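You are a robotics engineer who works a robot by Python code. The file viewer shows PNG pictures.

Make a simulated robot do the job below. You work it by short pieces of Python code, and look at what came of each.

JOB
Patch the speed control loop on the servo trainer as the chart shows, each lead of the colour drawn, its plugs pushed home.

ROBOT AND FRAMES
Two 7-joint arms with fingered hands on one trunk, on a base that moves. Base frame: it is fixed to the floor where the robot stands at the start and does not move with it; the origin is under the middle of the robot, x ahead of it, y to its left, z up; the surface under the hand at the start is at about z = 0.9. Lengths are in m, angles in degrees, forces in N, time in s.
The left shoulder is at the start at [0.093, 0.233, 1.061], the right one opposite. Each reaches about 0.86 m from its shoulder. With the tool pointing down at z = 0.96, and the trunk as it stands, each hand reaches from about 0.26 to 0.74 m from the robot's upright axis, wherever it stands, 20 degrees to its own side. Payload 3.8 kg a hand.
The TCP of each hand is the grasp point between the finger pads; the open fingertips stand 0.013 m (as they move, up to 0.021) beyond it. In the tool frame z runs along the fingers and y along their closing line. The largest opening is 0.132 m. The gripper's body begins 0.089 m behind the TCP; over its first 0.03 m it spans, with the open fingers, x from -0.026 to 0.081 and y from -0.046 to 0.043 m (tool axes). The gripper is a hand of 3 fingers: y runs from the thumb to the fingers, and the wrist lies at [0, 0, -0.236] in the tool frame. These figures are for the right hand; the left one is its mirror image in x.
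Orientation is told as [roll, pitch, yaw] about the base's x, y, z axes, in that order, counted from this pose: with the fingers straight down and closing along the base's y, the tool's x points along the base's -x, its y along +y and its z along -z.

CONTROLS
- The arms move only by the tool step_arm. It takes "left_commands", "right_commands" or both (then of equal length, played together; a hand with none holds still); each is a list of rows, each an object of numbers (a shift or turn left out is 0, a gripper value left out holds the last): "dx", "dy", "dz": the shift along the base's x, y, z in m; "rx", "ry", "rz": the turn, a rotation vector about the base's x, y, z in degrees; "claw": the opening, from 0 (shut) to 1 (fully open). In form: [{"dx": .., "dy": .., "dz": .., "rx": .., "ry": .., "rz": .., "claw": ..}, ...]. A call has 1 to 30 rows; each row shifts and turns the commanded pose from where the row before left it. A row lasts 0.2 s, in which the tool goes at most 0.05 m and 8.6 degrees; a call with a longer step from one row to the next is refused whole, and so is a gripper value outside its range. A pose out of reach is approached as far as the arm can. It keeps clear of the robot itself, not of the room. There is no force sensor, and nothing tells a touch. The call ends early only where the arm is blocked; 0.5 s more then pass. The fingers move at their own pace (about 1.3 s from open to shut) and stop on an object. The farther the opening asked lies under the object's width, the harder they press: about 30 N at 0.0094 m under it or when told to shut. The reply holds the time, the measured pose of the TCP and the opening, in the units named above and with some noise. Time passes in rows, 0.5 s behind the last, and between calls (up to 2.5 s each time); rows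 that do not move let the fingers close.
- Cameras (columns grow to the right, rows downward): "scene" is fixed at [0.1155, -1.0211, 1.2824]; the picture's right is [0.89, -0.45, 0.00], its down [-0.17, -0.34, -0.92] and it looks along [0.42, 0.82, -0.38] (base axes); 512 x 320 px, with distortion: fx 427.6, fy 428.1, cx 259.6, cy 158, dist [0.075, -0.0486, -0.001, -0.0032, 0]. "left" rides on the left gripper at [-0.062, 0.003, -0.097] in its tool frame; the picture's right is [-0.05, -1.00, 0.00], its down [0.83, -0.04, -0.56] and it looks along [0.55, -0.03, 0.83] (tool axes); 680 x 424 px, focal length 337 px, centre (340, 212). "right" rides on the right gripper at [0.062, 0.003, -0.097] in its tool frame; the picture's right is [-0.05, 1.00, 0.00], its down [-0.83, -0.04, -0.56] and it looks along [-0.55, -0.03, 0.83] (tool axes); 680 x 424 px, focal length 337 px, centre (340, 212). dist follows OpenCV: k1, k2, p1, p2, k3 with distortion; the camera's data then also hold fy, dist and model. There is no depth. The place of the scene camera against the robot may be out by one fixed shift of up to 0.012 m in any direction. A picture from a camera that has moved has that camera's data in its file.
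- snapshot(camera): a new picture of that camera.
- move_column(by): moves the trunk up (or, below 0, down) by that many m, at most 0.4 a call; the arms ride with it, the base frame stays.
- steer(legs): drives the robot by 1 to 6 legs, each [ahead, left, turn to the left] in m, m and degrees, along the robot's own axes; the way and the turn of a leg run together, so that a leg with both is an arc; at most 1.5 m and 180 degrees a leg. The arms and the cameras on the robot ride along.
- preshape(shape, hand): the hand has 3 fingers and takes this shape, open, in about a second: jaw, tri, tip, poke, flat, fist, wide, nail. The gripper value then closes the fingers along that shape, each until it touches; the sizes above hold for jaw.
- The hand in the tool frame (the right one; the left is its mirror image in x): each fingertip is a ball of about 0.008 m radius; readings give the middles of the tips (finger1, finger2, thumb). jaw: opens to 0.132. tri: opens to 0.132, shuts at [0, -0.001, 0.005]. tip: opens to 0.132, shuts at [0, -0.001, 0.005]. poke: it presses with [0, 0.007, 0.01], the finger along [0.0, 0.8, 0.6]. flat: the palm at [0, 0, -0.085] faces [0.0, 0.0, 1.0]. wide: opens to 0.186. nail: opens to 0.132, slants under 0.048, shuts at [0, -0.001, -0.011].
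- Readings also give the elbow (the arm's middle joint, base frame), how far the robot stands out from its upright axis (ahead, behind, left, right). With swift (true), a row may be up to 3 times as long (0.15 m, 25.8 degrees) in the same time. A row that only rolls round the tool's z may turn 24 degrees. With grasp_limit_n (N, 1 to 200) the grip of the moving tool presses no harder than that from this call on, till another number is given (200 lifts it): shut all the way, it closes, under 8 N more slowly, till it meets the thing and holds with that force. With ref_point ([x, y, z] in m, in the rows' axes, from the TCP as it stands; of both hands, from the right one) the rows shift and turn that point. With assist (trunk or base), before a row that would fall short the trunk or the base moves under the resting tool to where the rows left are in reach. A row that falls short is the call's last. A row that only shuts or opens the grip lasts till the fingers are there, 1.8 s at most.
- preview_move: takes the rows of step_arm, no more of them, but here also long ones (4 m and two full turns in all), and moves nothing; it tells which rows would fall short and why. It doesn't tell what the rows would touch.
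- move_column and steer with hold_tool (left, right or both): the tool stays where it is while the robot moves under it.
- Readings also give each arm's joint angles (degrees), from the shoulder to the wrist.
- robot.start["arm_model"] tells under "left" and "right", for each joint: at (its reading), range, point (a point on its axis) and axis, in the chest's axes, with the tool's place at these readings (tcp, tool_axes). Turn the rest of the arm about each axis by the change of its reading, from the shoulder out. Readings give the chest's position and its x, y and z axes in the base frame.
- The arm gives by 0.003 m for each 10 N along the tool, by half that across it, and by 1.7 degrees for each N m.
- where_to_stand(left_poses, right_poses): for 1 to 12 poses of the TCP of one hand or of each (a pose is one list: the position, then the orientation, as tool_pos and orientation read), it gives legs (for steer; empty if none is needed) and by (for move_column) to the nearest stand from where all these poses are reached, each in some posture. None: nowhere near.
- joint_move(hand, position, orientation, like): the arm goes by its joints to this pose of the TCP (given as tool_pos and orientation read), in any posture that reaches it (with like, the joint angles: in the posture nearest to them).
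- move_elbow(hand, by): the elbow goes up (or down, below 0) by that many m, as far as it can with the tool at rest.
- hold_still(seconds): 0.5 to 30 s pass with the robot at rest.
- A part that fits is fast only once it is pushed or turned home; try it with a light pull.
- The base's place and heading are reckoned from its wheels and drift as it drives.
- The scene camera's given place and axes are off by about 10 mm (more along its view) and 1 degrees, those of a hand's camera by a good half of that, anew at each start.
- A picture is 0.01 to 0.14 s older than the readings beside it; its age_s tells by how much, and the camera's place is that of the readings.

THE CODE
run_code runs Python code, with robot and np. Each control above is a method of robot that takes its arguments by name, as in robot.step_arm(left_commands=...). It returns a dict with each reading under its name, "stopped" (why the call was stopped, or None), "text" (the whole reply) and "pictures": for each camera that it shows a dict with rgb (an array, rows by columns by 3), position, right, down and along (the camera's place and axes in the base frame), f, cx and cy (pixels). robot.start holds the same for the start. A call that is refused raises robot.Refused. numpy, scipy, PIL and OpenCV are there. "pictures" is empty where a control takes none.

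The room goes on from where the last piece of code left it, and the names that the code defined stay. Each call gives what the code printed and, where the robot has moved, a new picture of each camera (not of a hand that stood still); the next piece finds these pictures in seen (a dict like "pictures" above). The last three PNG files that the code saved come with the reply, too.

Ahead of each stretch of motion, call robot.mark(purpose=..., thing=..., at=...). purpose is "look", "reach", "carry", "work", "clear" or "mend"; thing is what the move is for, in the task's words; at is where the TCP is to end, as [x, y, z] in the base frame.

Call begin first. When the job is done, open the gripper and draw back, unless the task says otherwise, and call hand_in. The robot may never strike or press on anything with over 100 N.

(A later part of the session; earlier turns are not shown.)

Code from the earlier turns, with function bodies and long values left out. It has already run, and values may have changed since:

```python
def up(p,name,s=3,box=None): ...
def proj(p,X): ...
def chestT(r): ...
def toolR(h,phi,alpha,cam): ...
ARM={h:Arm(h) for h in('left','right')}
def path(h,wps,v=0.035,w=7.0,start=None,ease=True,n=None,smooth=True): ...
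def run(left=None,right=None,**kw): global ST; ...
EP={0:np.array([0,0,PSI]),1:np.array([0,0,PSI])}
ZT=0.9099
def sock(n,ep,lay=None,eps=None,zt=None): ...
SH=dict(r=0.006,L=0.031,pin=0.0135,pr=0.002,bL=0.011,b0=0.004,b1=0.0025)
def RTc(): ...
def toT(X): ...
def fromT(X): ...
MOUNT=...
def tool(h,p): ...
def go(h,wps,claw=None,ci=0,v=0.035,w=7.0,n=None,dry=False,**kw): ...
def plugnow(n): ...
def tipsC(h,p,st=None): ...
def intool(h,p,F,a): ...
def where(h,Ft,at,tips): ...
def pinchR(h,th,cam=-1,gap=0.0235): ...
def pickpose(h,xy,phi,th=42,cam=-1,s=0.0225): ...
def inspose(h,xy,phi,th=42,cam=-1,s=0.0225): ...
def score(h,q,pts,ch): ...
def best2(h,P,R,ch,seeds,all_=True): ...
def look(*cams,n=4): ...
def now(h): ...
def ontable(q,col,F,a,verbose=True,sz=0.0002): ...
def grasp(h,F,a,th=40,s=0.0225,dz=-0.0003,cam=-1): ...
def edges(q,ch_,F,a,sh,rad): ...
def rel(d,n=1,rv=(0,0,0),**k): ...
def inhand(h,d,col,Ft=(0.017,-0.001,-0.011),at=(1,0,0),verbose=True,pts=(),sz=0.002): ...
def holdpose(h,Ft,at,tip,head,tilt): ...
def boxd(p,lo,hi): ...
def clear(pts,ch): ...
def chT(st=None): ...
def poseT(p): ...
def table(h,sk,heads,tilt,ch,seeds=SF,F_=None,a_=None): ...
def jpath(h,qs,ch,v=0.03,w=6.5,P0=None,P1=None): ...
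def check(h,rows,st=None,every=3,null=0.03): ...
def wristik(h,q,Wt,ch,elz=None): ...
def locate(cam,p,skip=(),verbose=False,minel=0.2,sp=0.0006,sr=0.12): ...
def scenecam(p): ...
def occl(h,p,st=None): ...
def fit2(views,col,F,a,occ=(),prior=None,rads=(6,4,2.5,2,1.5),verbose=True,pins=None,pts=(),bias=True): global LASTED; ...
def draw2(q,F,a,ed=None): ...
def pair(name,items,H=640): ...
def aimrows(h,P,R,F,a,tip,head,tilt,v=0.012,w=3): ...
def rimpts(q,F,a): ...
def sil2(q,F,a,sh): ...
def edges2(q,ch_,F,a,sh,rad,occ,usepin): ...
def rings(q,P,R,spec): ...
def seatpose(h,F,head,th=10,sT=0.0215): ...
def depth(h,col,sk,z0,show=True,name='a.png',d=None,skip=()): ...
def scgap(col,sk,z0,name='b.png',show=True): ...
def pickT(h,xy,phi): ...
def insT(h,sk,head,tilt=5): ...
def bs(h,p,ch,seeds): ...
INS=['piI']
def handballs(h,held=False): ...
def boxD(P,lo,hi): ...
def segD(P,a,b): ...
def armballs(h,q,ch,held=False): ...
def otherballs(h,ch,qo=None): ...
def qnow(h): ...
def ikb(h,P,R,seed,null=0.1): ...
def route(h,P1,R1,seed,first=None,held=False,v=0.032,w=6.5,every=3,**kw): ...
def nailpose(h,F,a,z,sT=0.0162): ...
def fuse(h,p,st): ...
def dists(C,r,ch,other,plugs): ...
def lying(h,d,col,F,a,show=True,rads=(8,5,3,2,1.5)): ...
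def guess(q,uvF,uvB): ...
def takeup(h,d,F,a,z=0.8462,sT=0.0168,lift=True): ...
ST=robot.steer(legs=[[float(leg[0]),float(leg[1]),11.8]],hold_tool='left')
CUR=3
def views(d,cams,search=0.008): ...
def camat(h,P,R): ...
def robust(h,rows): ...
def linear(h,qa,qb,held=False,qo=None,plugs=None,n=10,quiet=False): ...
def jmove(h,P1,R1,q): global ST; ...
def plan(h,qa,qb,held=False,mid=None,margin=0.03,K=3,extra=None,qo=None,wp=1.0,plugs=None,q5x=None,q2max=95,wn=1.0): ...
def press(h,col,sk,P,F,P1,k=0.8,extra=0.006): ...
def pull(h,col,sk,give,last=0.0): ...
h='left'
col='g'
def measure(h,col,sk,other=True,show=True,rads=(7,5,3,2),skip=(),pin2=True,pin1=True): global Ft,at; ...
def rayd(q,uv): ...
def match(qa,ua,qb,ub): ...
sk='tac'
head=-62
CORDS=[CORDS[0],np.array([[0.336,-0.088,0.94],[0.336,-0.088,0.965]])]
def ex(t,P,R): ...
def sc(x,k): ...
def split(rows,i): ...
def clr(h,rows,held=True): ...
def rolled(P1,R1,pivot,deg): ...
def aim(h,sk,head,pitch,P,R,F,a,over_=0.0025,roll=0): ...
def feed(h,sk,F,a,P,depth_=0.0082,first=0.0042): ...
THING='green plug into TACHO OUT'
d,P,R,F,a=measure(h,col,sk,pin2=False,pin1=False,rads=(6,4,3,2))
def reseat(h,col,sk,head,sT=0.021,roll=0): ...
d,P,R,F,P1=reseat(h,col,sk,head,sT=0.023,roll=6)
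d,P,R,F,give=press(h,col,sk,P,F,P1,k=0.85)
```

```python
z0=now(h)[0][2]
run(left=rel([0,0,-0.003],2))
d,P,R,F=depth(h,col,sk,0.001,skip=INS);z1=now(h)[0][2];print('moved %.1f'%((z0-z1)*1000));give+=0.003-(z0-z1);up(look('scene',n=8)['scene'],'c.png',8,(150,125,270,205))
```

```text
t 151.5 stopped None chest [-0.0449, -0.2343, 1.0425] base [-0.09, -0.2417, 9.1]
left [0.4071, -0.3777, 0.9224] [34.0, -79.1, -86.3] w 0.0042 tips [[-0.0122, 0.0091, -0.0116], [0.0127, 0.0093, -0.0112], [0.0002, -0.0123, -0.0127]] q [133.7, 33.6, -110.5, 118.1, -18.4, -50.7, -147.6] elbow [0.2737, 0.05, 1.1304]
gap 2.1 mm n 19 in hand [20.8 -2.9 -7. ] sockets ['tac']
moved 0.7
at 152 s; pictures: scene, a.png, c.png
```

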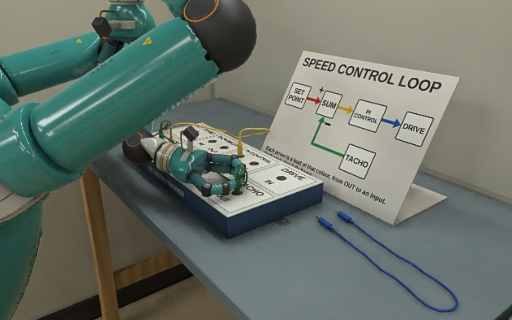

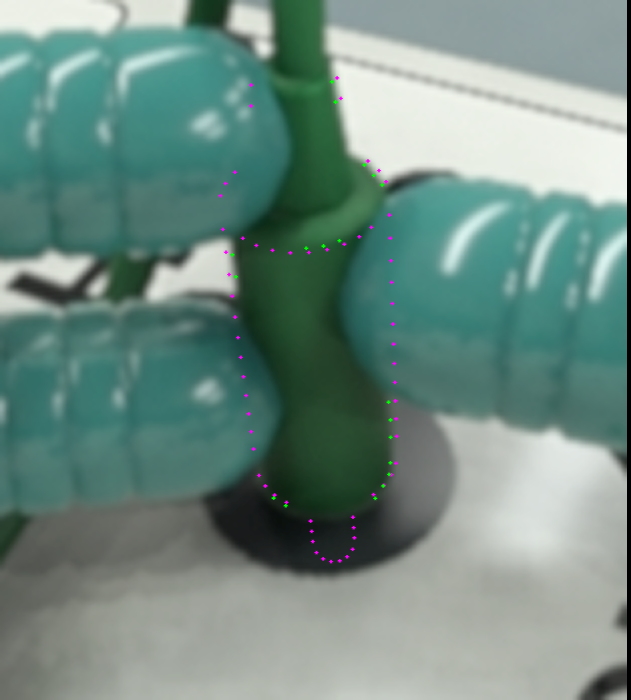

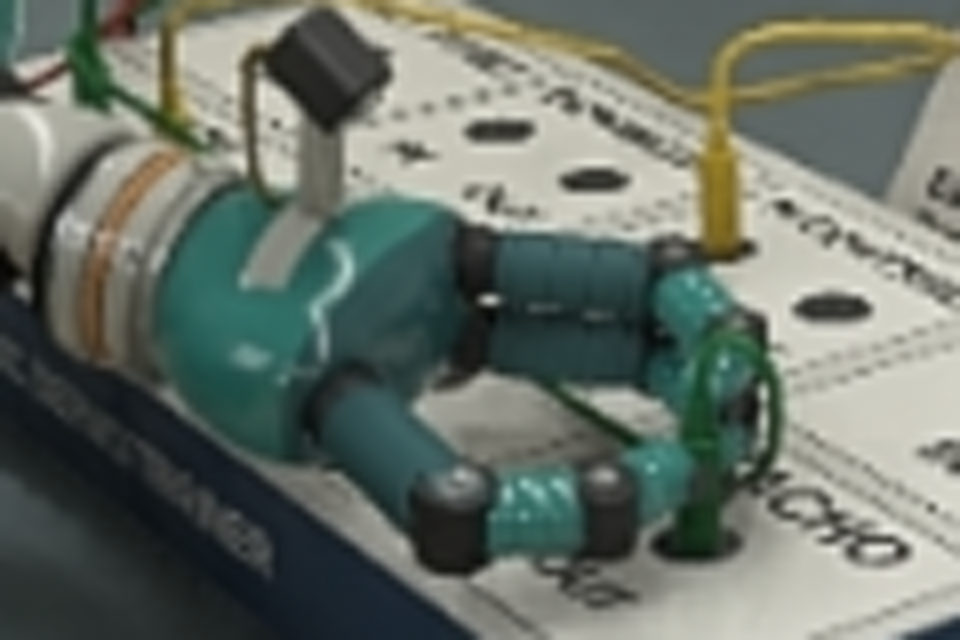

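```python
t=np.linspace(0,2*np.pi,24,endpoint=False);X=sock(sk,CUR);ring=X+0.0109*np.c_[np.cos(t),np.sin(t),0*t];dn=np.array([0,0,-1.])
d=look(h,'right',n=8);q,o=locate(h,d[h],skip=INS,verbose=True);q2,o2=locate('right',d['right'],skip=INS,verbose=True)
pair('a.png',[(x,X+[0,0,.014],draw2(x,X,dn)+[(proj(x,ring),(0,255,255))],0.03*337/np.linalg.norm(X-x['position'])) for x in(q,q2)],700)
qs=scgap(col,sk,0.0)
```

```text
left ['tac'] nudge [-2.2 -0.3  0. ] [ 0.02 -0.09  0.01] rms px 0.05
   right ['set', 'dI', 'dO', 'piO'] nudge [-0.4 -0.1 -0.1] [ 0.03 -0.13 -0.02] rms px 0.06
at 152 s; pictures: a.png, b.png
```

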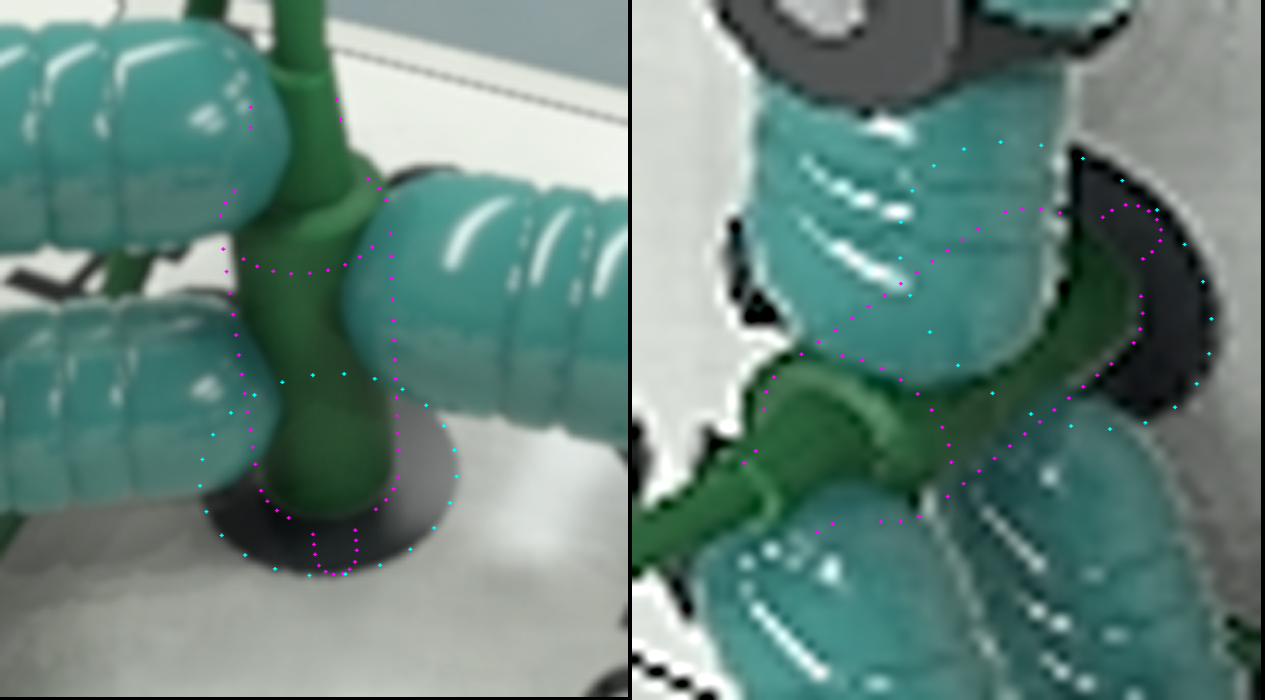

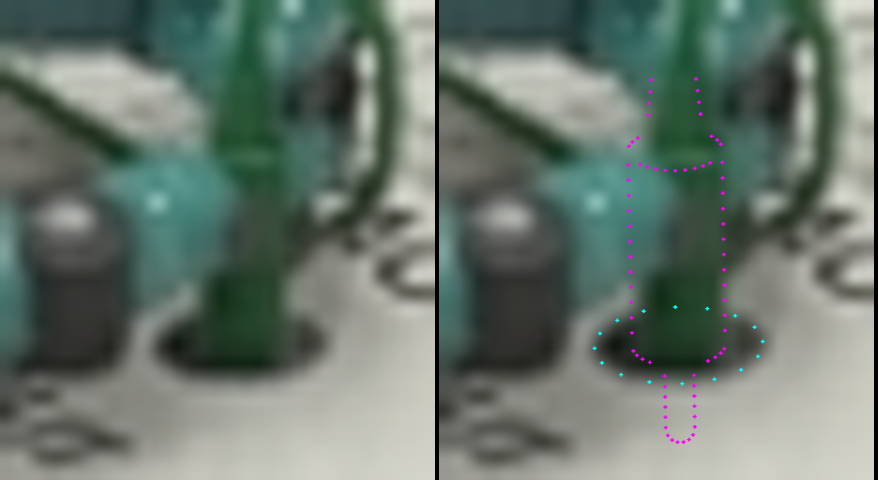

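```python
def standing(h,col,sk,d=None,cams=None,g0=0.001,show=True):
    """gap and lean of a plug whose pin is in its socket, from two cameras"""
    o='right' if h=='left' else 'left';cams=cams or (h,o);d=d or look(*cams,n=6);qs_=[locate(c,d[c],skip=INS)[0] for c in cams];X=sock(sk,CUR)
    F,a=X+[0,0,g0],np.array([0,0,-1.])
    pr=lambda F,a:np.r_[((F+a*(F[2]-ZT+0.002)/-a[2])-X)[:2]/0.0003,a[:2]/0.08]
    F,a=fit2(qs_,col,F,a,occl(h,d[h],d['st']),prior=pr,rads=(8,6,4,3,2),verbose=True,pins=[False]*len(qs_))
    print('gap %.1f lean'%((F[2]-ZT)*1000),np.degrees(a[:2]).round(1),'foot off',((F-X)[:2]*1000).round(1))
    if show: pair('a.png',[(q,F-a*.014,draw2(q,F,a,e),0.03*337/np.linalg.norm(F-q['position'])) for q,e in zip(qs_,LASTED)],600)
    return F,a
F,a=standing(h,col,sk,d)
```

```text
F [ 0.4026 -0.368   0.9018] a [-0.0348  0.0501 -0.9981] n [19, 13] cost 6.7 sd [0.24 0.24 0.34 0.33 0.2 ] bias [-0.81 -0.19]
gap 1.3 lean [-2.   2.9] foot off [0.1 0.3]
at 152 s; pictures: a.png
```

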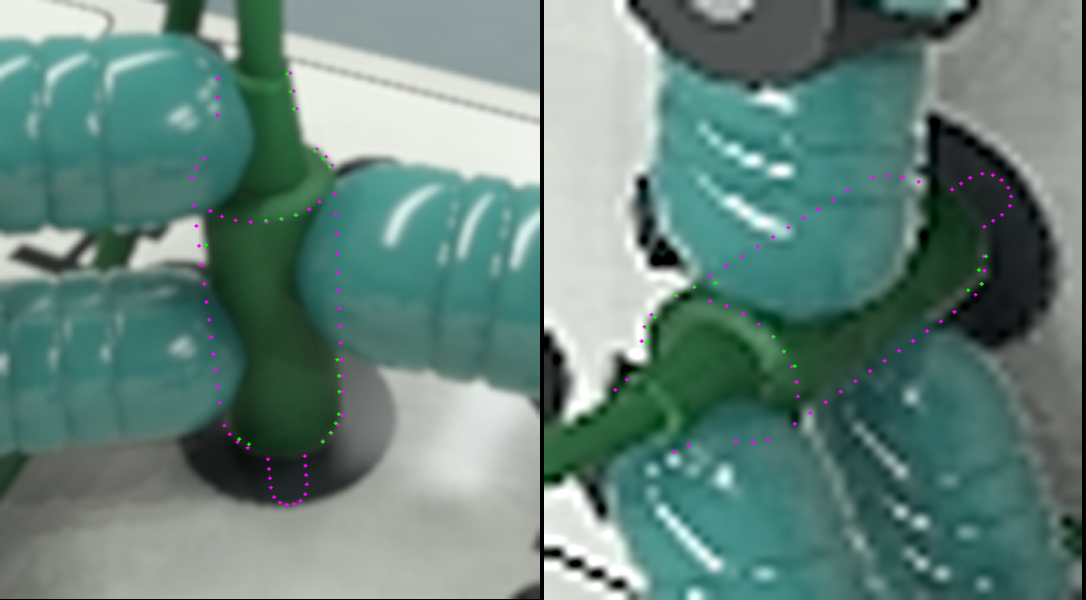

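```python
ah=np.r_[a[:2],0];ah/=np.linalg.norm(ah);z0=now(h)[0][2]
run(left=rel(ah*0.0027,3))
F,a=standing(h,col,sk);z1=now(h)[0][2];print('moved %.1f'%((z0-z1)*1000));give-=z0-z1
```

```text
t 152.3 stopped None chest [-0.0447, -0.2346, 1.0425] base [-0.0899, -0.2417, 9.1]
left [0.4069, -0.3769, 0.9211] [34.2, -79.2, -86.6] w 0.0041 tips [[-0.0122, 0.0091, -0.0116], [0.0127, 0.0093, -0.0112], [-0.0004, -0.0113, -0.0115]] q [133.6, 33.8, -110.5, 118.4, -18.5, -50.9, -147.6] elbow [0.2783, 0.0532, 1.1294]
F [ 0.4021 -0.3679  0.9015] a [-0.0246  0.04   -0.9989] n [19, 11] cost 6.2 sd [0.26 0.23 0.34 0.34 0.19] bias [-1.44 -0.41]
gap 1.0 lean [-1.4  2.3] foot off [-0.4  0.4]
moved 0.3
at 152 s; pictures: scene, a.png
```

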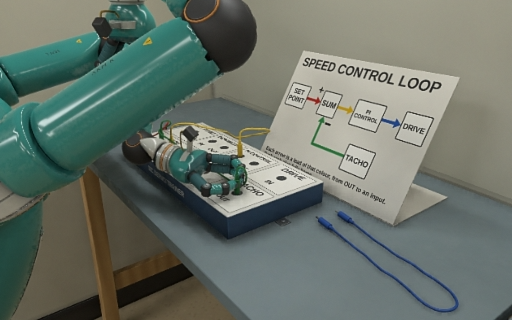

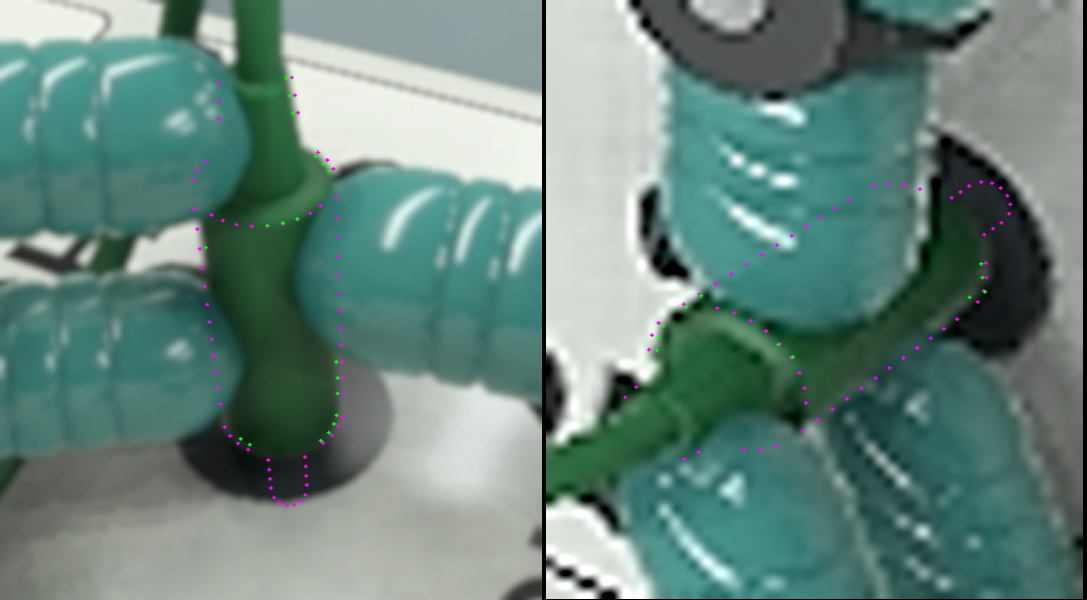

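```python
z0=now(h)[0][2]
run(left=rel(ah*0.003,3))
F,a=standing(h,col,sk);z1=now(h)[0][2];print('moved %.1f'%((z0-z1)*1000));give-=z0-z1;print(give)
```

```text
t 153.0 stopped None chest [-0.0444, -0.2349, 1.0424] base [-0.0899, -0.2417, 9.1]
left [0.4068, -0.3743, 0.9221] [34.4, -79.2, -86.7] w 0.0034 tips [[-0.0122, 0.0091, -0.0116], [0.0127, 0.0093, -0.0112], [-0.0004, -0.0113, -0.0115]] q [133.5, 34.0, -110.5, 118.7, -18.7, -51.2, -147.6] elbow [0.2744, 0.0549, 1.1305]
  no socket in left
F [ 0.4012 -0.3681  0.9022] a [-0.01    0.0126 -0.9999] n [18, 16] cost 7.8 sd [0.19 0.21 0.27 0.24 0.13] bias [-1.67 -0.65]
gap 1.7 lean [-0.6  0.7] foot off [-1.3  0.1]
moved -0.4
0.009466168348856156
at 153 s; pictures: scene, a.png
```

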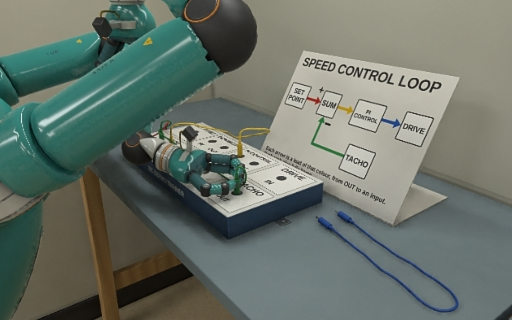

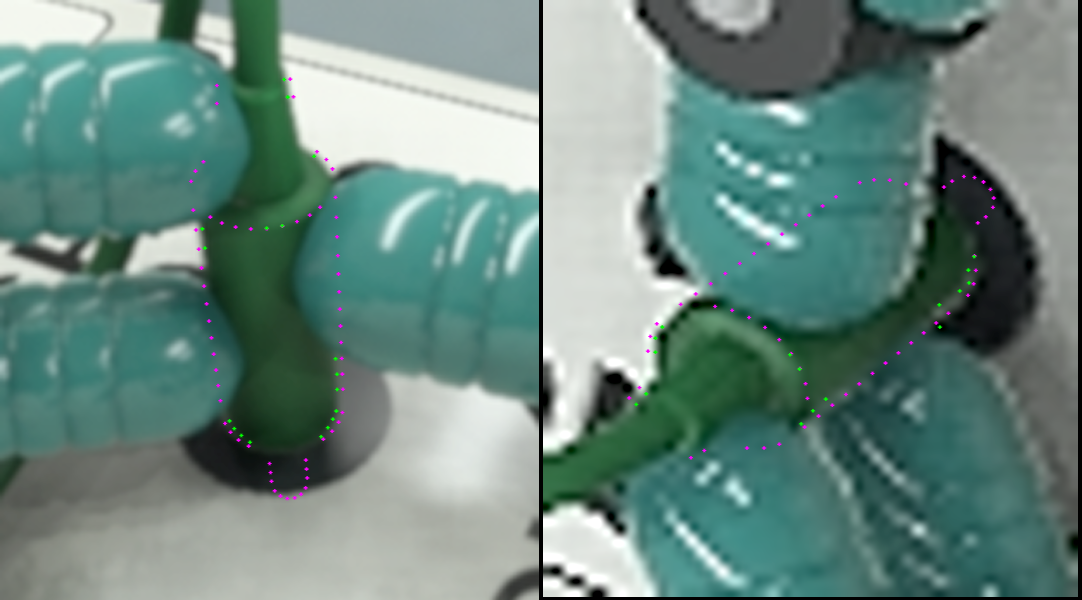

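```python
def pull(h,col,sk,give,last=0.0,side=np.zeros(3)):
    if last: run(**{h:rel([0,0,-last])})
    L=give+last+0.003
    run(**{h:rel(side*0.3+[0,0,L*0.3],1,claw=0.0)+rel(side*0.7+[0,0,L*0.7],3)},grasp_limit_n=4)
    depth(h,col,sk,0.0,show=False,skip=INS)
    robot.mark(purpose='clear',thing=THING.replace(' into ',' in '),at=(now(h)[0]+[0,0.06 if h=='left' else -0.06,0.02]).tolist())
    run(**{h:[{'claw':0.19}]},grasp_limit_n=200)
    return depth(h,col,sk,0.0,skip=INS,name='b.png')
d,P,R,F=pull(h,col,sk,0.009,side=-ah*0.002)
F,a=standing(h,col,sk,g0=0);qs=scgap(col,sk,0.0,name='c.png')
```

```text
t 155.0 stopped None chest [-0.0438, -0.2353, 1.0423] base [-0.0899, -0.2417, 9.1]
left [0.4054, -0.3726, 0.9232] [31.6, -78.8, -83.9] w 0.0032 tips [[-0.0118, 0.0085, -0.0095], [0.0117, 0.0084, -0.0102], [-0.0002, -0.0127, -0.0111]] q [134.5, 34.5, -110.5, 119.3, -17.3, -50.5, -147.8] elbow [0.2731, 0.0557, 1.1348]
gap 0.7 mm n 18 in hand [23.2 -4.1 -3.2] sockets ['tac']
t 156.8 stopped None chest [-0.0441, -0.2353, 1.0423] base [-0.0899, -0.2417, 9.1]
left [0.4052, -0.3727, 0.9234] [31.7, -78.8, -84.0] w 0.024 tips [[-0.0117, 0.0199, -0.0111], [0.0122, 0.0202, -0.0107], [-0.0003, -0.0212, -0.0114]] q [134.6, 34.5, -110.5, 119.3, -17.3, -50.4, -147.8] elbow [0.2731, 0.0557, 1.1348]
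gap 0.2 mm n 51 in hand [23.9 -3.7 -3.3] sockets ['tac']
F [ 0.4022 -0.3675  0.9015] a [-0.0363  0.0358 -0.9987] n [51, 47] cost 19.7 sd [0.14 0.14 0.17 0.2  0.11] bias [-1.57 -0.45]
gap 1.0 lean [-2.1  2.1] foot off [-0.3  0.8]
at 157 s; pictures: scene, left, b.png, a.png, c.png
```

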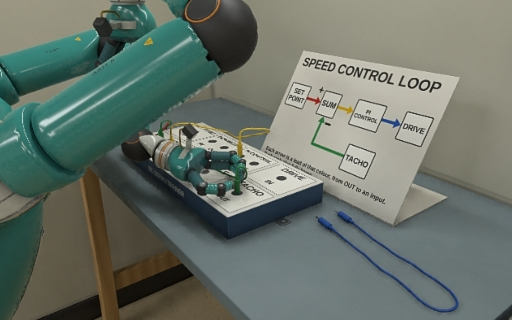

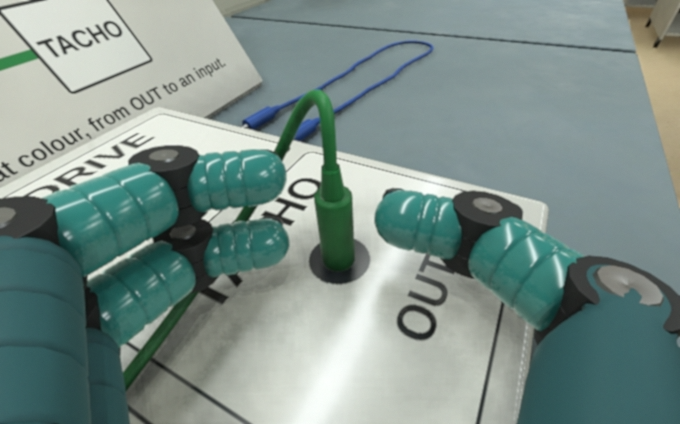

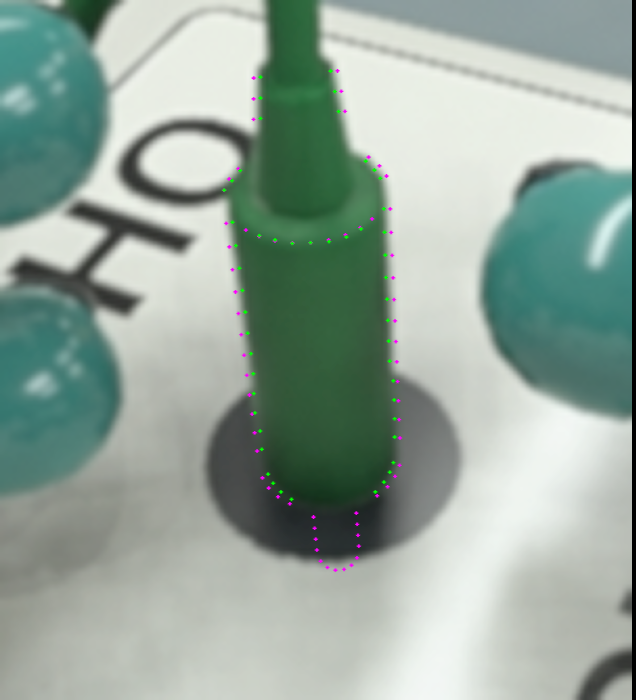

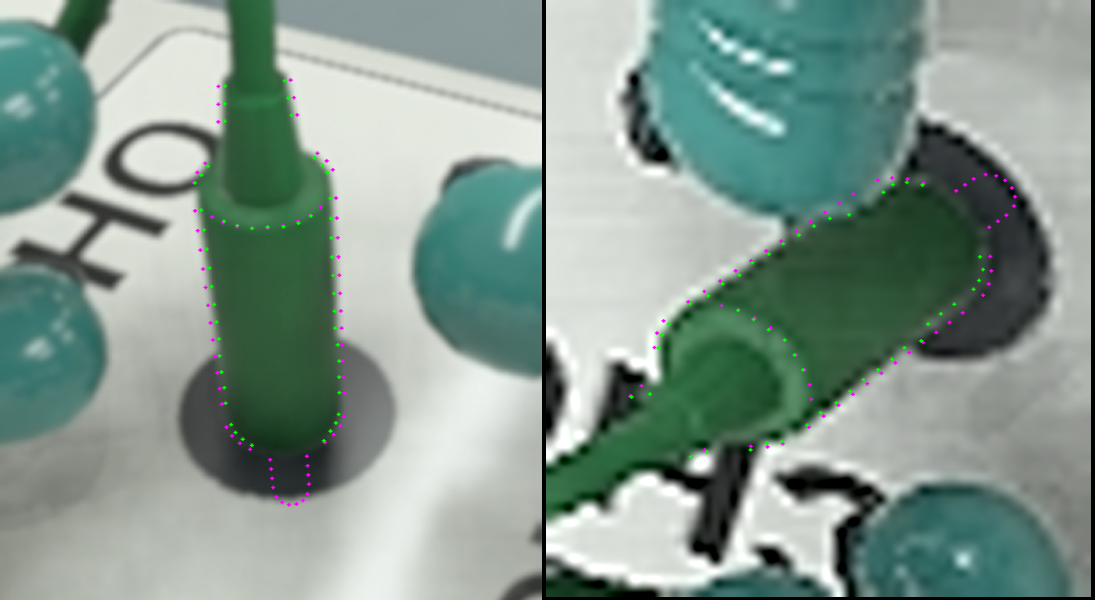

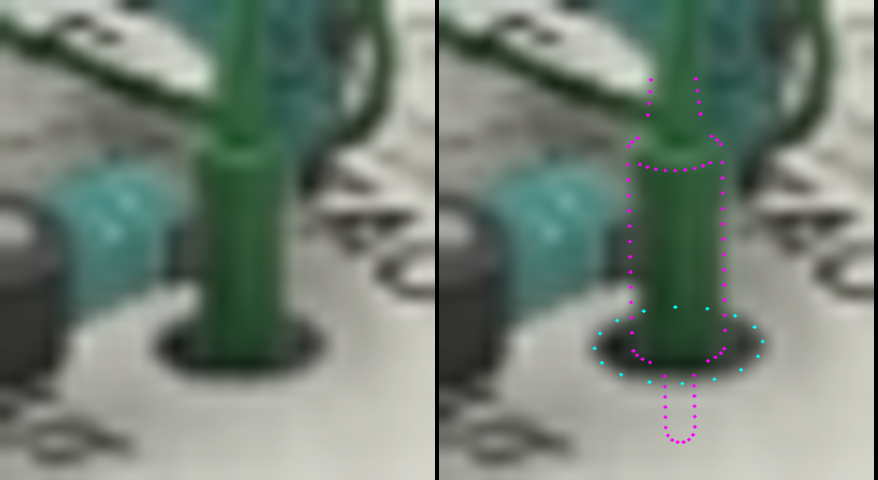

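```python
def gapfit(q,col,sk,z0=0.0,rads=(3,2,1.5,1.5),free=0.00008):
    X=sock(sk,CUR);F0=np.r_[X[:2],ZT+z0];dn=np.array([0,0,-1.])
    F,a=fit2([q],col,F0,dn,(),prior=lambda F,a:np.r_[(F-F0)[:2]/free,(a-dn)/0.003],rads=rads,verbose=False,pins=[False])
    return F,(F[2]-ZT)*1000,int((LASTED[0][2]>0).sum())
d=look('right',n=10);d2=look('scene',n=16);q2,o2=locate('right',d['right'],verbose=True);qs=scenecam(d2['scene'])
for c_,s_ in(('y','piI'),('y','sumO'),('g','sum-'),('g','tac')):
    print(s_,'right %.1f n%d'%gapfit(q2,c_,s_)[1:])
ims=[]
for s_ in('piI','tac'):
    u=proj(qs,sock(s_,CUR));k=np.linalg.norm(sock(s_,CUR)-qs['position'])
    ims.append((qs,sock(s_,CUR)+[0,0,.014],draw2(qs,sock(s_,CUR),dn)+[(proj(qs,sock(s_,CUR)+ring-X),(0,255,255))],13/k))
pair('b.png',ims,600);up(d['right'],'c.png',2)
pair('a.png',[(q2,sock(s_,CUR)+[0,0,.014],draw2(q2,sock(s_,CUR),dn)+[(proj(q2,sock(s_,CUR)+ring-X),(0,255,255))],0.025*337/np.linalg.norm(sock(s_,CUR)-q2['position'])) for s_ in('piI','tac')],600)
```

```text
right ['sumO', 'set', 'dI', 'dO', 'piI', 'piO', 'tac'] nudge [-0.5  0.4  0.2] [-0.04 -0.08 -0.07] rms px 0.06
piI right 0.8 n45
sumO right 0.2 n50
sum- right 0.0 n0
tac right 2.0 n49
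at 157 s; pictures: b.png, c.png, a.png
```

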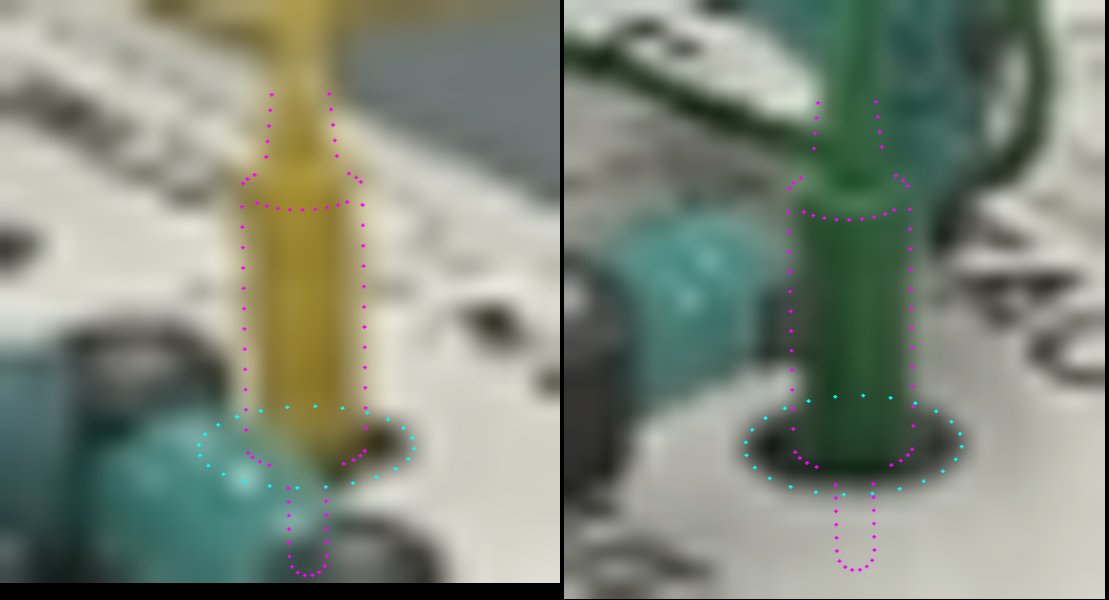

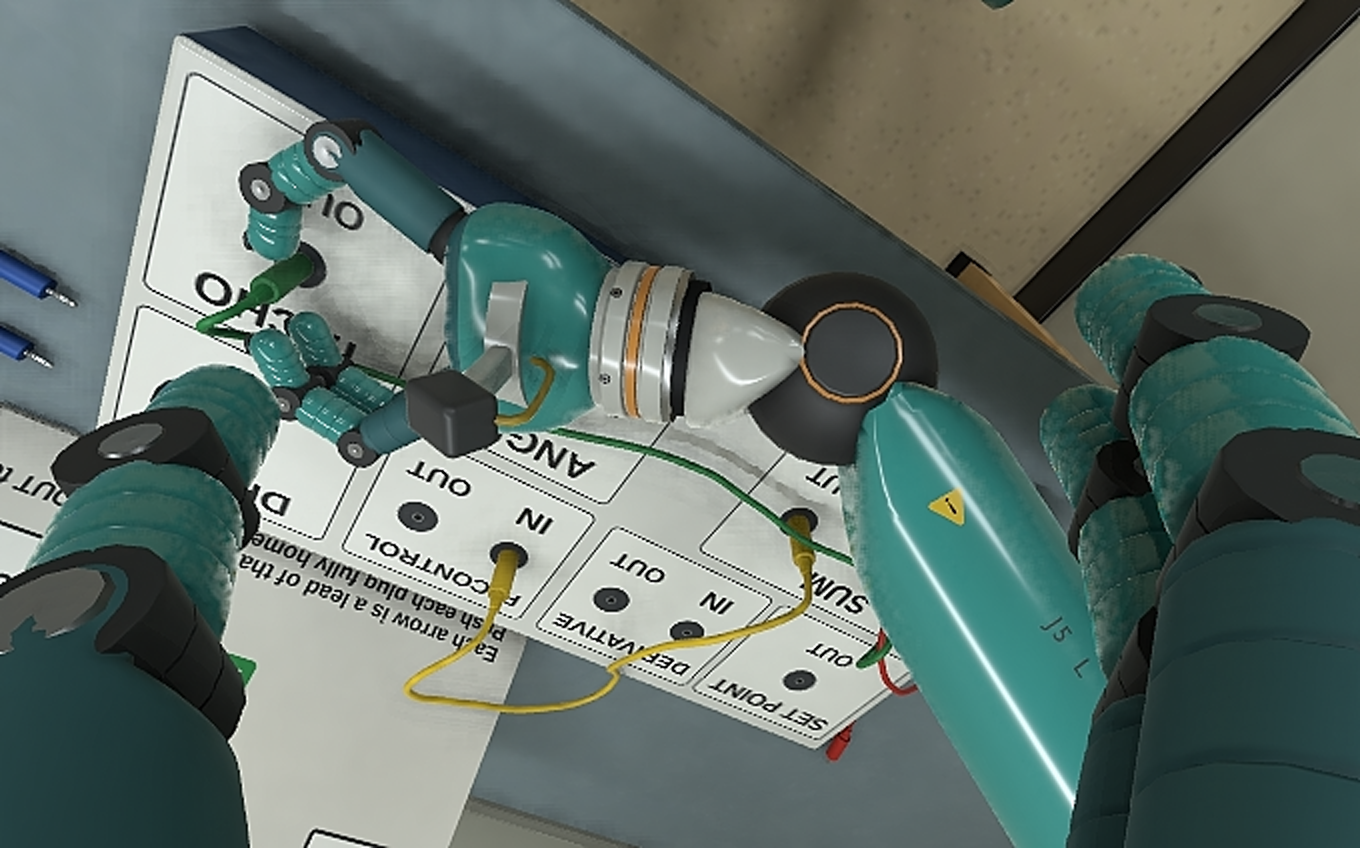

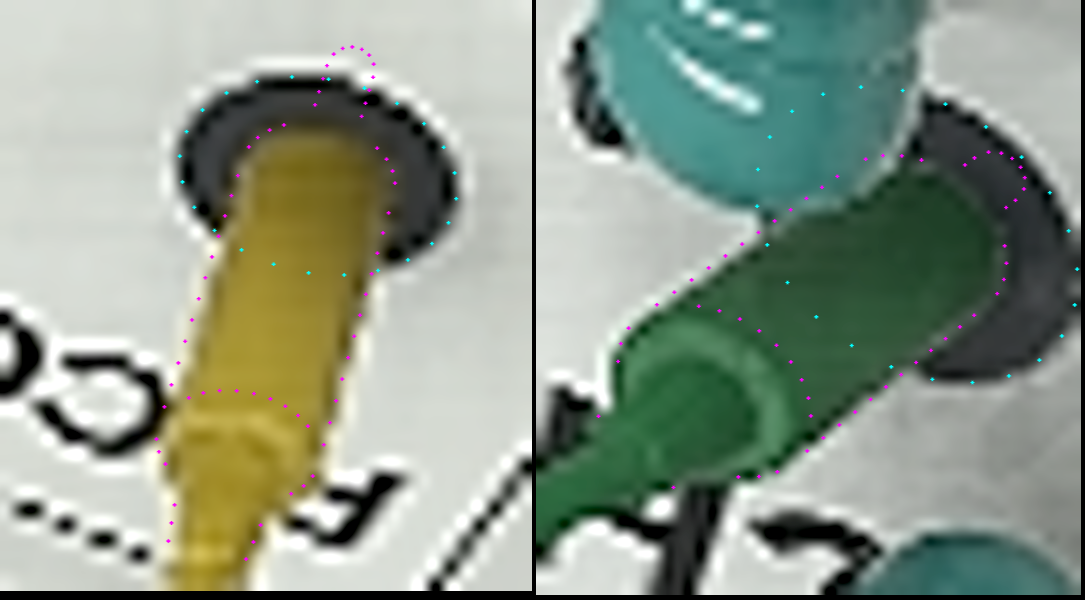

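```python
INS.append('tac')
CORDS=[CORDS[0],np.array([[0.336,-0.088,0.94],[0.345,-0.07,0.975],[0.37,-0.04,0.965]])]
P,R=now(h);first=(P-R[:,2]*0.035+[0,0,0.025],R)
Hh=fromT([0.40,0.04,1.02]);RH=toolR(h,-62+np.degrees(EP[CUR][2]),90-18,1)
print(ikb(h,Hh,RH,[120,108,-105,125,-140,-30,-50]).round())
def ex(t,P,R):
    W=P-0.236*R[:,2]
    return [max(0,min(1.025,0.945+0.3*t)-P[2])/0.01,max(0,min(1.01,0.98+0.3*t)-W[2])/0.004,max(0,P[2]-1.04)/0.01]
rows=route(h,Hh,RH,[120,108,-105,125,-140,-30,-50],first=first,every=30,extra=ex,K=3,margin=0.04,v=0.034,w=7)
robust(h,rows);clr(h,rows,False)
```

```text
[  22.  132.  -14.  107. -141.  -48.  -24.]
  clearance cm {'wall': 7.8, 'table': 11.0, 'trainer': 6.0, 'chart': 19.7, 'trunk': 14.0, 'plugs': 3.9, 'other': 6.5} end [  25  128  -14  107 -147  -45  -20] cost 36
1 [ 136   36 -111  121  -17  -51 -148] tcp [ 0.33 -0.42  0.93] el [0.27 0.02 1.14] wr [ 0.22 -0.22  0.97] e0.000 m22 [0.39, 0.08, 0.09]
31 [  81  113  -59  113 -163  -34    1] tcp [0.41 0.03 1.03] el [0.01 0.32 1.14] wr [0.29 0.23 1.07] e0.000 m1 [0.09, 0.19, 0.32]
34 [  37  120  -18  108 -164  -41   -6] tcp [0.4  0.04 1.02] el [0.01 0.31 1.17] wr [0.29 0.24 1.1 ] e0.000 m0 [0.11, 0.22, 0.32]
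34 rows; every row is in reach
   variant ends [  37  120  -18  108 -164  -41   -6] elbow [0.01 0.31 1.17]
   variant ends [  36  120  -17  108 -163  -41   -7] elbow [0.01 0.31 1.18]
   variant ends [  37  120  -18  108 -164  -41   -6] elbow [0.01 0.31 1.17]
   variant ends [  35   82   16  108  -50   54 -133] elbow [0.03 0.33 0.98]
[ 136   36 -111  121  -17  -51 -148] [ 0.33 -0.42  0.93] el [0.27 0.02 1.14] {'wall': 39.0, 'table': 6.4, 'trainer': 1.4, 'chart': 19.2, 'trunk': 10.3, 'plugs': 0.2, 'other': 5.3}
[ 138   40 -111  126  -16  -51 -148] [ 0.33 -0.4   0.95] el [0.27 0.04 1.16] {'wall': 37.3, 'table': 8.0, 'trainer': 3.0, 'chart': 20.7, 'trunk': 9.1, 'plugs': 1.7, 'other': 4.3}
[ 140   45 -110  132  -15  -51 -148] [ 0.31 -0.38  0.97] el [0.26 0.07 1.17] {'wall': 34.7, 'table': 10.2, 'trainer': 5.3, 'chart': 22.5, 'trunk': 7.9, 'plugs': 4.3, 'other': 4.3}
[ 140   52 -109  135  -19  -47 -146] [ 0.31 -0.36  1.  ] el [0.25 0.1  1.18] {'wall': 31.2, 'table': 12.8, 'trainer': 7.9, 'chart': 23.8, 'trunk': 8.1, 'plugs': 6.7, 'other': 3.6}
[ 137   59 -106  135  -27  -39 -141] [ 0.31 -0.34  1.03] el [0.24 0.15 1.17] {'wall': 27.0, 'table': 14.4, 'trainer': 10.1, 'chart': 24.0, 'trunk': 10.2, 'plugs': 7.6, 'other': 4.8}
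[ 132   66 -101  133  -38  -29 -135] [ 0.33 -0.32  1.04] el [0.22 0.18 1.15] {'wall': 23.1, 'table': 14.8, 'trainer': 10.2, 'chart': 22.7, 'trunk': 13.5, 'plugs': 6.1, 'other': 6.3}
[ 126   72  -96  131  -46  -22 -128] [ 0.35 -0.29  1.04] el [0.21 0.21 1.13] {'wall': 20.1, 'table': 14.9, 'trainer': 10.0, 'chart': 20.9, 'trunk': 16.3, 'plugs': 4.1, 'other': 8.0}
[ 120   77  -91  129  -54  -15 -122] [ 0.36 -0.26  1.04] el [0.19 0.24 1.12] {'wall': 17.6, 'table': 15.0, 'trainer': 10.1, 'chart': 19.4, 'trunk': 18.5, 'plugs': 3.0, 'other': 10.1}
[ 114   82  -84  129  -60  -11 -115] [ 0.37 -0.23  1.04] el [0.17 0.26 1.1 ] {'wall': 15.4, 'table': 15.2, 'trainer': 10.2, 'chart': 18.7, 'trunk': 20.1, 'plugs': 3.6, 'other': 12.2}
[ 106   86  -76  129  -65   -7 -107] [ 0.38 -0.2   1.04] el [0.15 0.28 1.09] {'wall': 13.4, 'table': 15.5, 'trainer': 10.6, 'chart': 19.0, 'trunk': 21.2, 'plugs': 3.6, 'other': 13.7}
[ 97  90 -66 129 -70  -5 -98] [ 0.39 -0.16  1.04] el [0.12 0.3  1.08] {'wall': 11.8, 'table': 15.8, 'trainer': 11.0, 'chart': 20.1, 'trunk': 22.2, 'plugs': 3.9, 'other': 15.4}
[ 88  94 -56 129 -76  -4 -88] [ 0.4  -0.13  1.05] el [0.1  0.31 1.08] {'wall': 10.6, 'table': 15.9, 'trainer': 10.9, 'chart': 21.0, 'trunk': 23.6, 'plugs': 4.6, 'other': 17.6}
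[ 80  96 -49 128 -81  -5 -77] [ 0.41 -0.1   1.05] el [0.08 0.32 1.08] {'wall': 9.9, 'table': 15.4, 'trainer': 10.5, 'chart': 21.5, 'trunk': 25.0, 'plugs': 5.3, 'other': 20.0}
[ 76  97 -47 127 -85  -6 -67] [ 0.42 -0.09  1.05] el [0.08 0.32 1.08] {'wall': 9.6, 'table': 14.8, 'trainer': 9.8, 'chart': 21.9, 'trunk': 25.7, 'plugs': 5.7, 'other': 21.6}
[ 75  98 -46 127 -86  -8 -59] [ 0.42 -0.08  1.04] el [0.07 0.32 1.08] {'wall': 9.4, 'table': 14.1, 'trainer': 9.1, 'chart': 22.2, 'trunk': 26.0, 'plugs': 5.8, 'other': 22.6}
[ 73  99 -46 127 -87  -9 -52] [ 0.42 -0.07  1.04] el [0.07 0.32 1.08] {'wall': 9.3, 'table': 13.4, 'trainer': 8.5, 'chart': 22.5, 'trunk': 26.2, 'plugs': 5.2, 'other': 23.4}
[ 72 100 -46 127 -87 -11 -45] [ 0.42 -0.07  1.04] el [0.06 0.32 1.08] {'wall': 9.2, 'table': 12.8, 'trainer': 7.9, 'chart': 22.7, 'trunk': 26.2, 'plugs': 4.6, 'other': 24.0}
[ 71 100 -46 127 -86 -13 -39] [ 0.42 -0.06  1.04] el [0.06 0.32 1.08] {'wall': 9.1, 'table': 12.3, 'trainer': 7.3, 'chart': 23.0, 'trunk': 26.2, 'plugs': 3.9, 'other': 24.7}
[ 70 101 -46 128 -86 -15 -32] [ 0.42 -0.06  1.04] el [0.06 0.32 1.09] {'wall': 9.1, 'table': 11.8, 'trainer': 6.9, 'chart': 23.3, 'trunk': 26.3, 'plugs': 3.3, 'other': 25.5}
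[ 69 102 -46 128 -86 -17 -26] [ 0.42 -0.05  1.04] el [0.05 0.33 1.09] {'wall': 9.0, 'table': 11.5, 'trainer': 6.5, 'chart': 23.8, 'trunk': 26.5, 'plugs': 3.1, 'other': 26.7}
[ 67 104 -47 127 -85 -21 -20] [ 0.43 -0.03  1.04] el [0.05 0.33 1.1 ] {'wall': 8.9, 'table': 11.3, 'trainer': 6.3, 'chart': 24.7, 'trunk': 27.0, 'plugs': 3.9, 'other': 28.8}
[ 65 106 -48 124 -89 -25 -19] [0.44 0.   1.04] el [0.04 0.33 1.1 ] {'wall': 8.8, 'table': 11.5, 'trainer': 6.9, 'chart': 26.3, 'trunk': 28.3, 'plugs': 6.9, 'other': 31.2}
[ 65 108 -48 122 -96 -27 -18] [0.44 0.01 1.04] el [0.03 0.33 1.11] {'wall': 8.9, 'table': 12.0, 'trainer': 8.0, 'chart': 27.3, 'trunk': 29.0, 'plugs': 8.8, 'other': 31.9}
[  65  109  -48  121 -103  -28  -17] [0.44 0.02 1.05] el [0.03 0.33 1.12] {'wall': 8.9, 'table': 12.5, 'trainer': 9.0, 'chart': 28.0, 'trunk': 29.6, 'plugs': 9.6, 'other': 31.9}
[  65  110  -48  119 -110  -29  -16] [0.44 0.02 1.05] el [0.02 0.33 1.12] {'wall': 8.9, 'table': 13.0, 'trainer': 9.9, 'chart': 28.6, 'trunk': 30.1, 'plugs': 10.0, 'other': 31.7}
[  65  110  -48  118 -118  -29  -14] [0.43 0.03 1.05] el [0.02 0.33 1.12] {'wall': 9.0, 'table': 13.5, 'trainer': 10.7, 'chart': 29.0, 'trunk': 30.6, 'plugs': 10.2, 'other': 31.3}
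[  65  111  -47  117 -126  -30  -11] [0.43 0.03 1.05] el [0.02 0.32 1.13] {'wall': 9.1, 'table': 13.9, 'trainer': 11.3, 'chart': 29.4, 'trunk': 30.8, 'plugs': 10.3, 'other': 31.0}
[  65  112  -47  115 -135  -30   -9] [0.43 0.03 1.04] el [0.02 0.32 1.13] {'wall': 9.1, 'table': 14.3, 'trainer': 11.9, 'chart': 29.7, 'trunk': 31.0, 'plugs': 10.1, 'other': 30.7}
[  65  112  -46  114 -143  -31   -6] [0.42 0.03 1.04] el [0.02 0.32 1.13] {'wall': 9.2, 'table': 14.7, 'trainer': 11.9, 'chart': 30.1, 'trunk': 31.2, 'plugs': 9.7, 'other': 30.4}
[  65  113  -45  113 -152  -33   -3] [0.42 0.03 1.04] el [0.01 0.32 1.14] {'wall': 9.2, 'table': 15.0, 'trainer': 11.8, 'chart': 30.4, 'trunk': 30.9, 'plugs': 9.3, 'other': 30.3}
[  65  113  -43  112 -160  -34   -1] [0.41 0.03 1.03] el [0.01 0.32 1.14] {'wall': 9.3, 'table': 15.3, 'trainer': 11.7, 'chart': 30.8, 'trunk': 30.5, 'plugs': 8.9, 'other': 30.3}
[  50  115  -28  110 -164  -37   -1] [0.41 0.03 1.03] el [0.01 0.32 1.15] {'wall': 9.7, 'table': 15.6, 'trainer': 11.6, 'chart': 31.3, 'trunk': 30.1, 'plugs': 8.7, 'other': 30.5}
[  40  118  -19  109 -164  -40   -4] [0.4  0.04 1.02] el [0.01 0.31 1.17] {'wall': 10.5, 'table': 15.4, 'trainer': 11.5, 'chart': 31.6, 'trunk': 29.9, 'plugs': 8.6, 'other': 30.7}
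[  37  120  -18  108 -164  -41   -6] [0.4  0.04 1.02] el [0.01 0.31 1.17] {'wall': 10.8, 'table': 15.3, 'trainer': 11.5, 'chart': 31.7, 'trunk': 29.9, 'plugs': 8.6, 'other': 30.8}
at 157 s; pictures: scene
```

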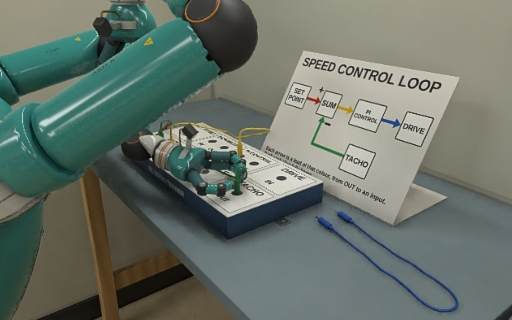

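```python
for qb in([122,110,-100,128,-128,-16,-50],[124,112,-100,124,-130,-18,-50],[126,112,-102,122,-130,-15,-50],[128,112,-102,124,-130,-12,-50]):
    Pb,Rb,pts,_=ARM[h].fk(np.array(qb,float),chestT(ST));zt=RTc().T@Rb[:,2]
    print(qb,toT(Pb).round(3),'head %.0f pitch %.0f roll %.0f'%(np.degrees(np.arctan2(zt[1],zt[0])),-np.degrees(np.arcsin(zt[2])),np.degrees(np.arcsin(Rb[2,1]))),toT(pts[5]).round(2))
```

```text
[122, 110, -100, 128, -128, -16, -50] [ 0.401 -0.036  1.038] head -53 pitch 4 roll 3 [0.26 0.15 1.05]
[124, 112, -100, 124, -130, -18, -50] [ 0.42  -0.004  1.067] head -50 pitch 1 roll 8 [0.27 0.18 1.07]
[126, 112, -102, 122, -130, -15, -50] [0.438 0.017 1.062] head -46 pitch 2 roll 8 [0.27 0.19 1.07]
[128, 112, -102, 124, -130, -12, -50] [0.433 0.005 1.067] head -46 pitch 3 roll 9 [0.27 0.17 1.08]
at 157 s; pictures: none, as the robot has not moved
```

```python
def tell(qb,h='left'):
    Pb,Rb,pts,_=ARM[h].fk(np.array(qb,float),chestT(ST));zt=RTc().T@Rb[:,2];cam=Pb+Rb@MOUNT[h][0];al=Rb@np.array([0.55 if h=='left' else -0.55,-0.03,0.83]);c=cam+al*(cam[2]-0.88)/-al[2]
    print(qb,toT(Pb).round(3),'head %.0f pitch %.0f roll %.0f'%(np.degrees(np.arctan2(zt[1],zt[0])),-np.degrees(np.arcsin(zt[2])),np.degrees(np.arcsin(Rb[2,1]))),'wr',toT(pts[5]).round(2),'cam',toT(cam).round(2),'looks at',toT(c).round(2));return Pb,Rb
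for qb in([135,105,-100,126,-120,35,-45],[135,108,-100,122,-122,35,-45],[135,108,-100,122,-122,45,-35],[132,110,-98,120,-124,30,-35],[135,108,-98,120,-118,50,-30]): tell(qb)
```

```text
[135, 105, -100, 126, -120, 35, -45] [0.47  0.049 1.001] head -19 pitch 30 roll 7 wr [0.28 0.12 1.12] cam [0.42 0.06 1.1 ] looks at [0.53 0.04 0.88]
[135, 108, -100, 122, -122, 35, -45] [0.489 0.104 1.019] head -12 pitch 27 roll 8 wr [0.28 0.15 1.12] cam [0.43 0.11 1.12] looks at [0.57 0.1  0.88]
[135, 108, -100, 122, -122, 45, -35] [0.482 0.14  0.999] head -3 pitch 32 roll 4 wr [0.28 0.15 1.12] cam [0.43 0.14 1.1 ] looks at [0.53 0.14 0.88]
[132, 110, -98, 120, -124, 30, -35] [0.496 0.124 1.031] head -12 pitch 23 roll -1 wr [0.28 0.17 1.12] cam [0.43 0.14 1.13] looks at [0.59 0.1  0.88]
[135, 108, -98, 120, -118, 50, -30] [0.48  0.161 1.002] head 2 pitch 35 roll -2 wr [0.29 0.15 1.14] cam [0.44 0.16 1.11] looks at [0.53 0.15 0.88]
at 157 s; pictures: none, as the robot has not moved
```

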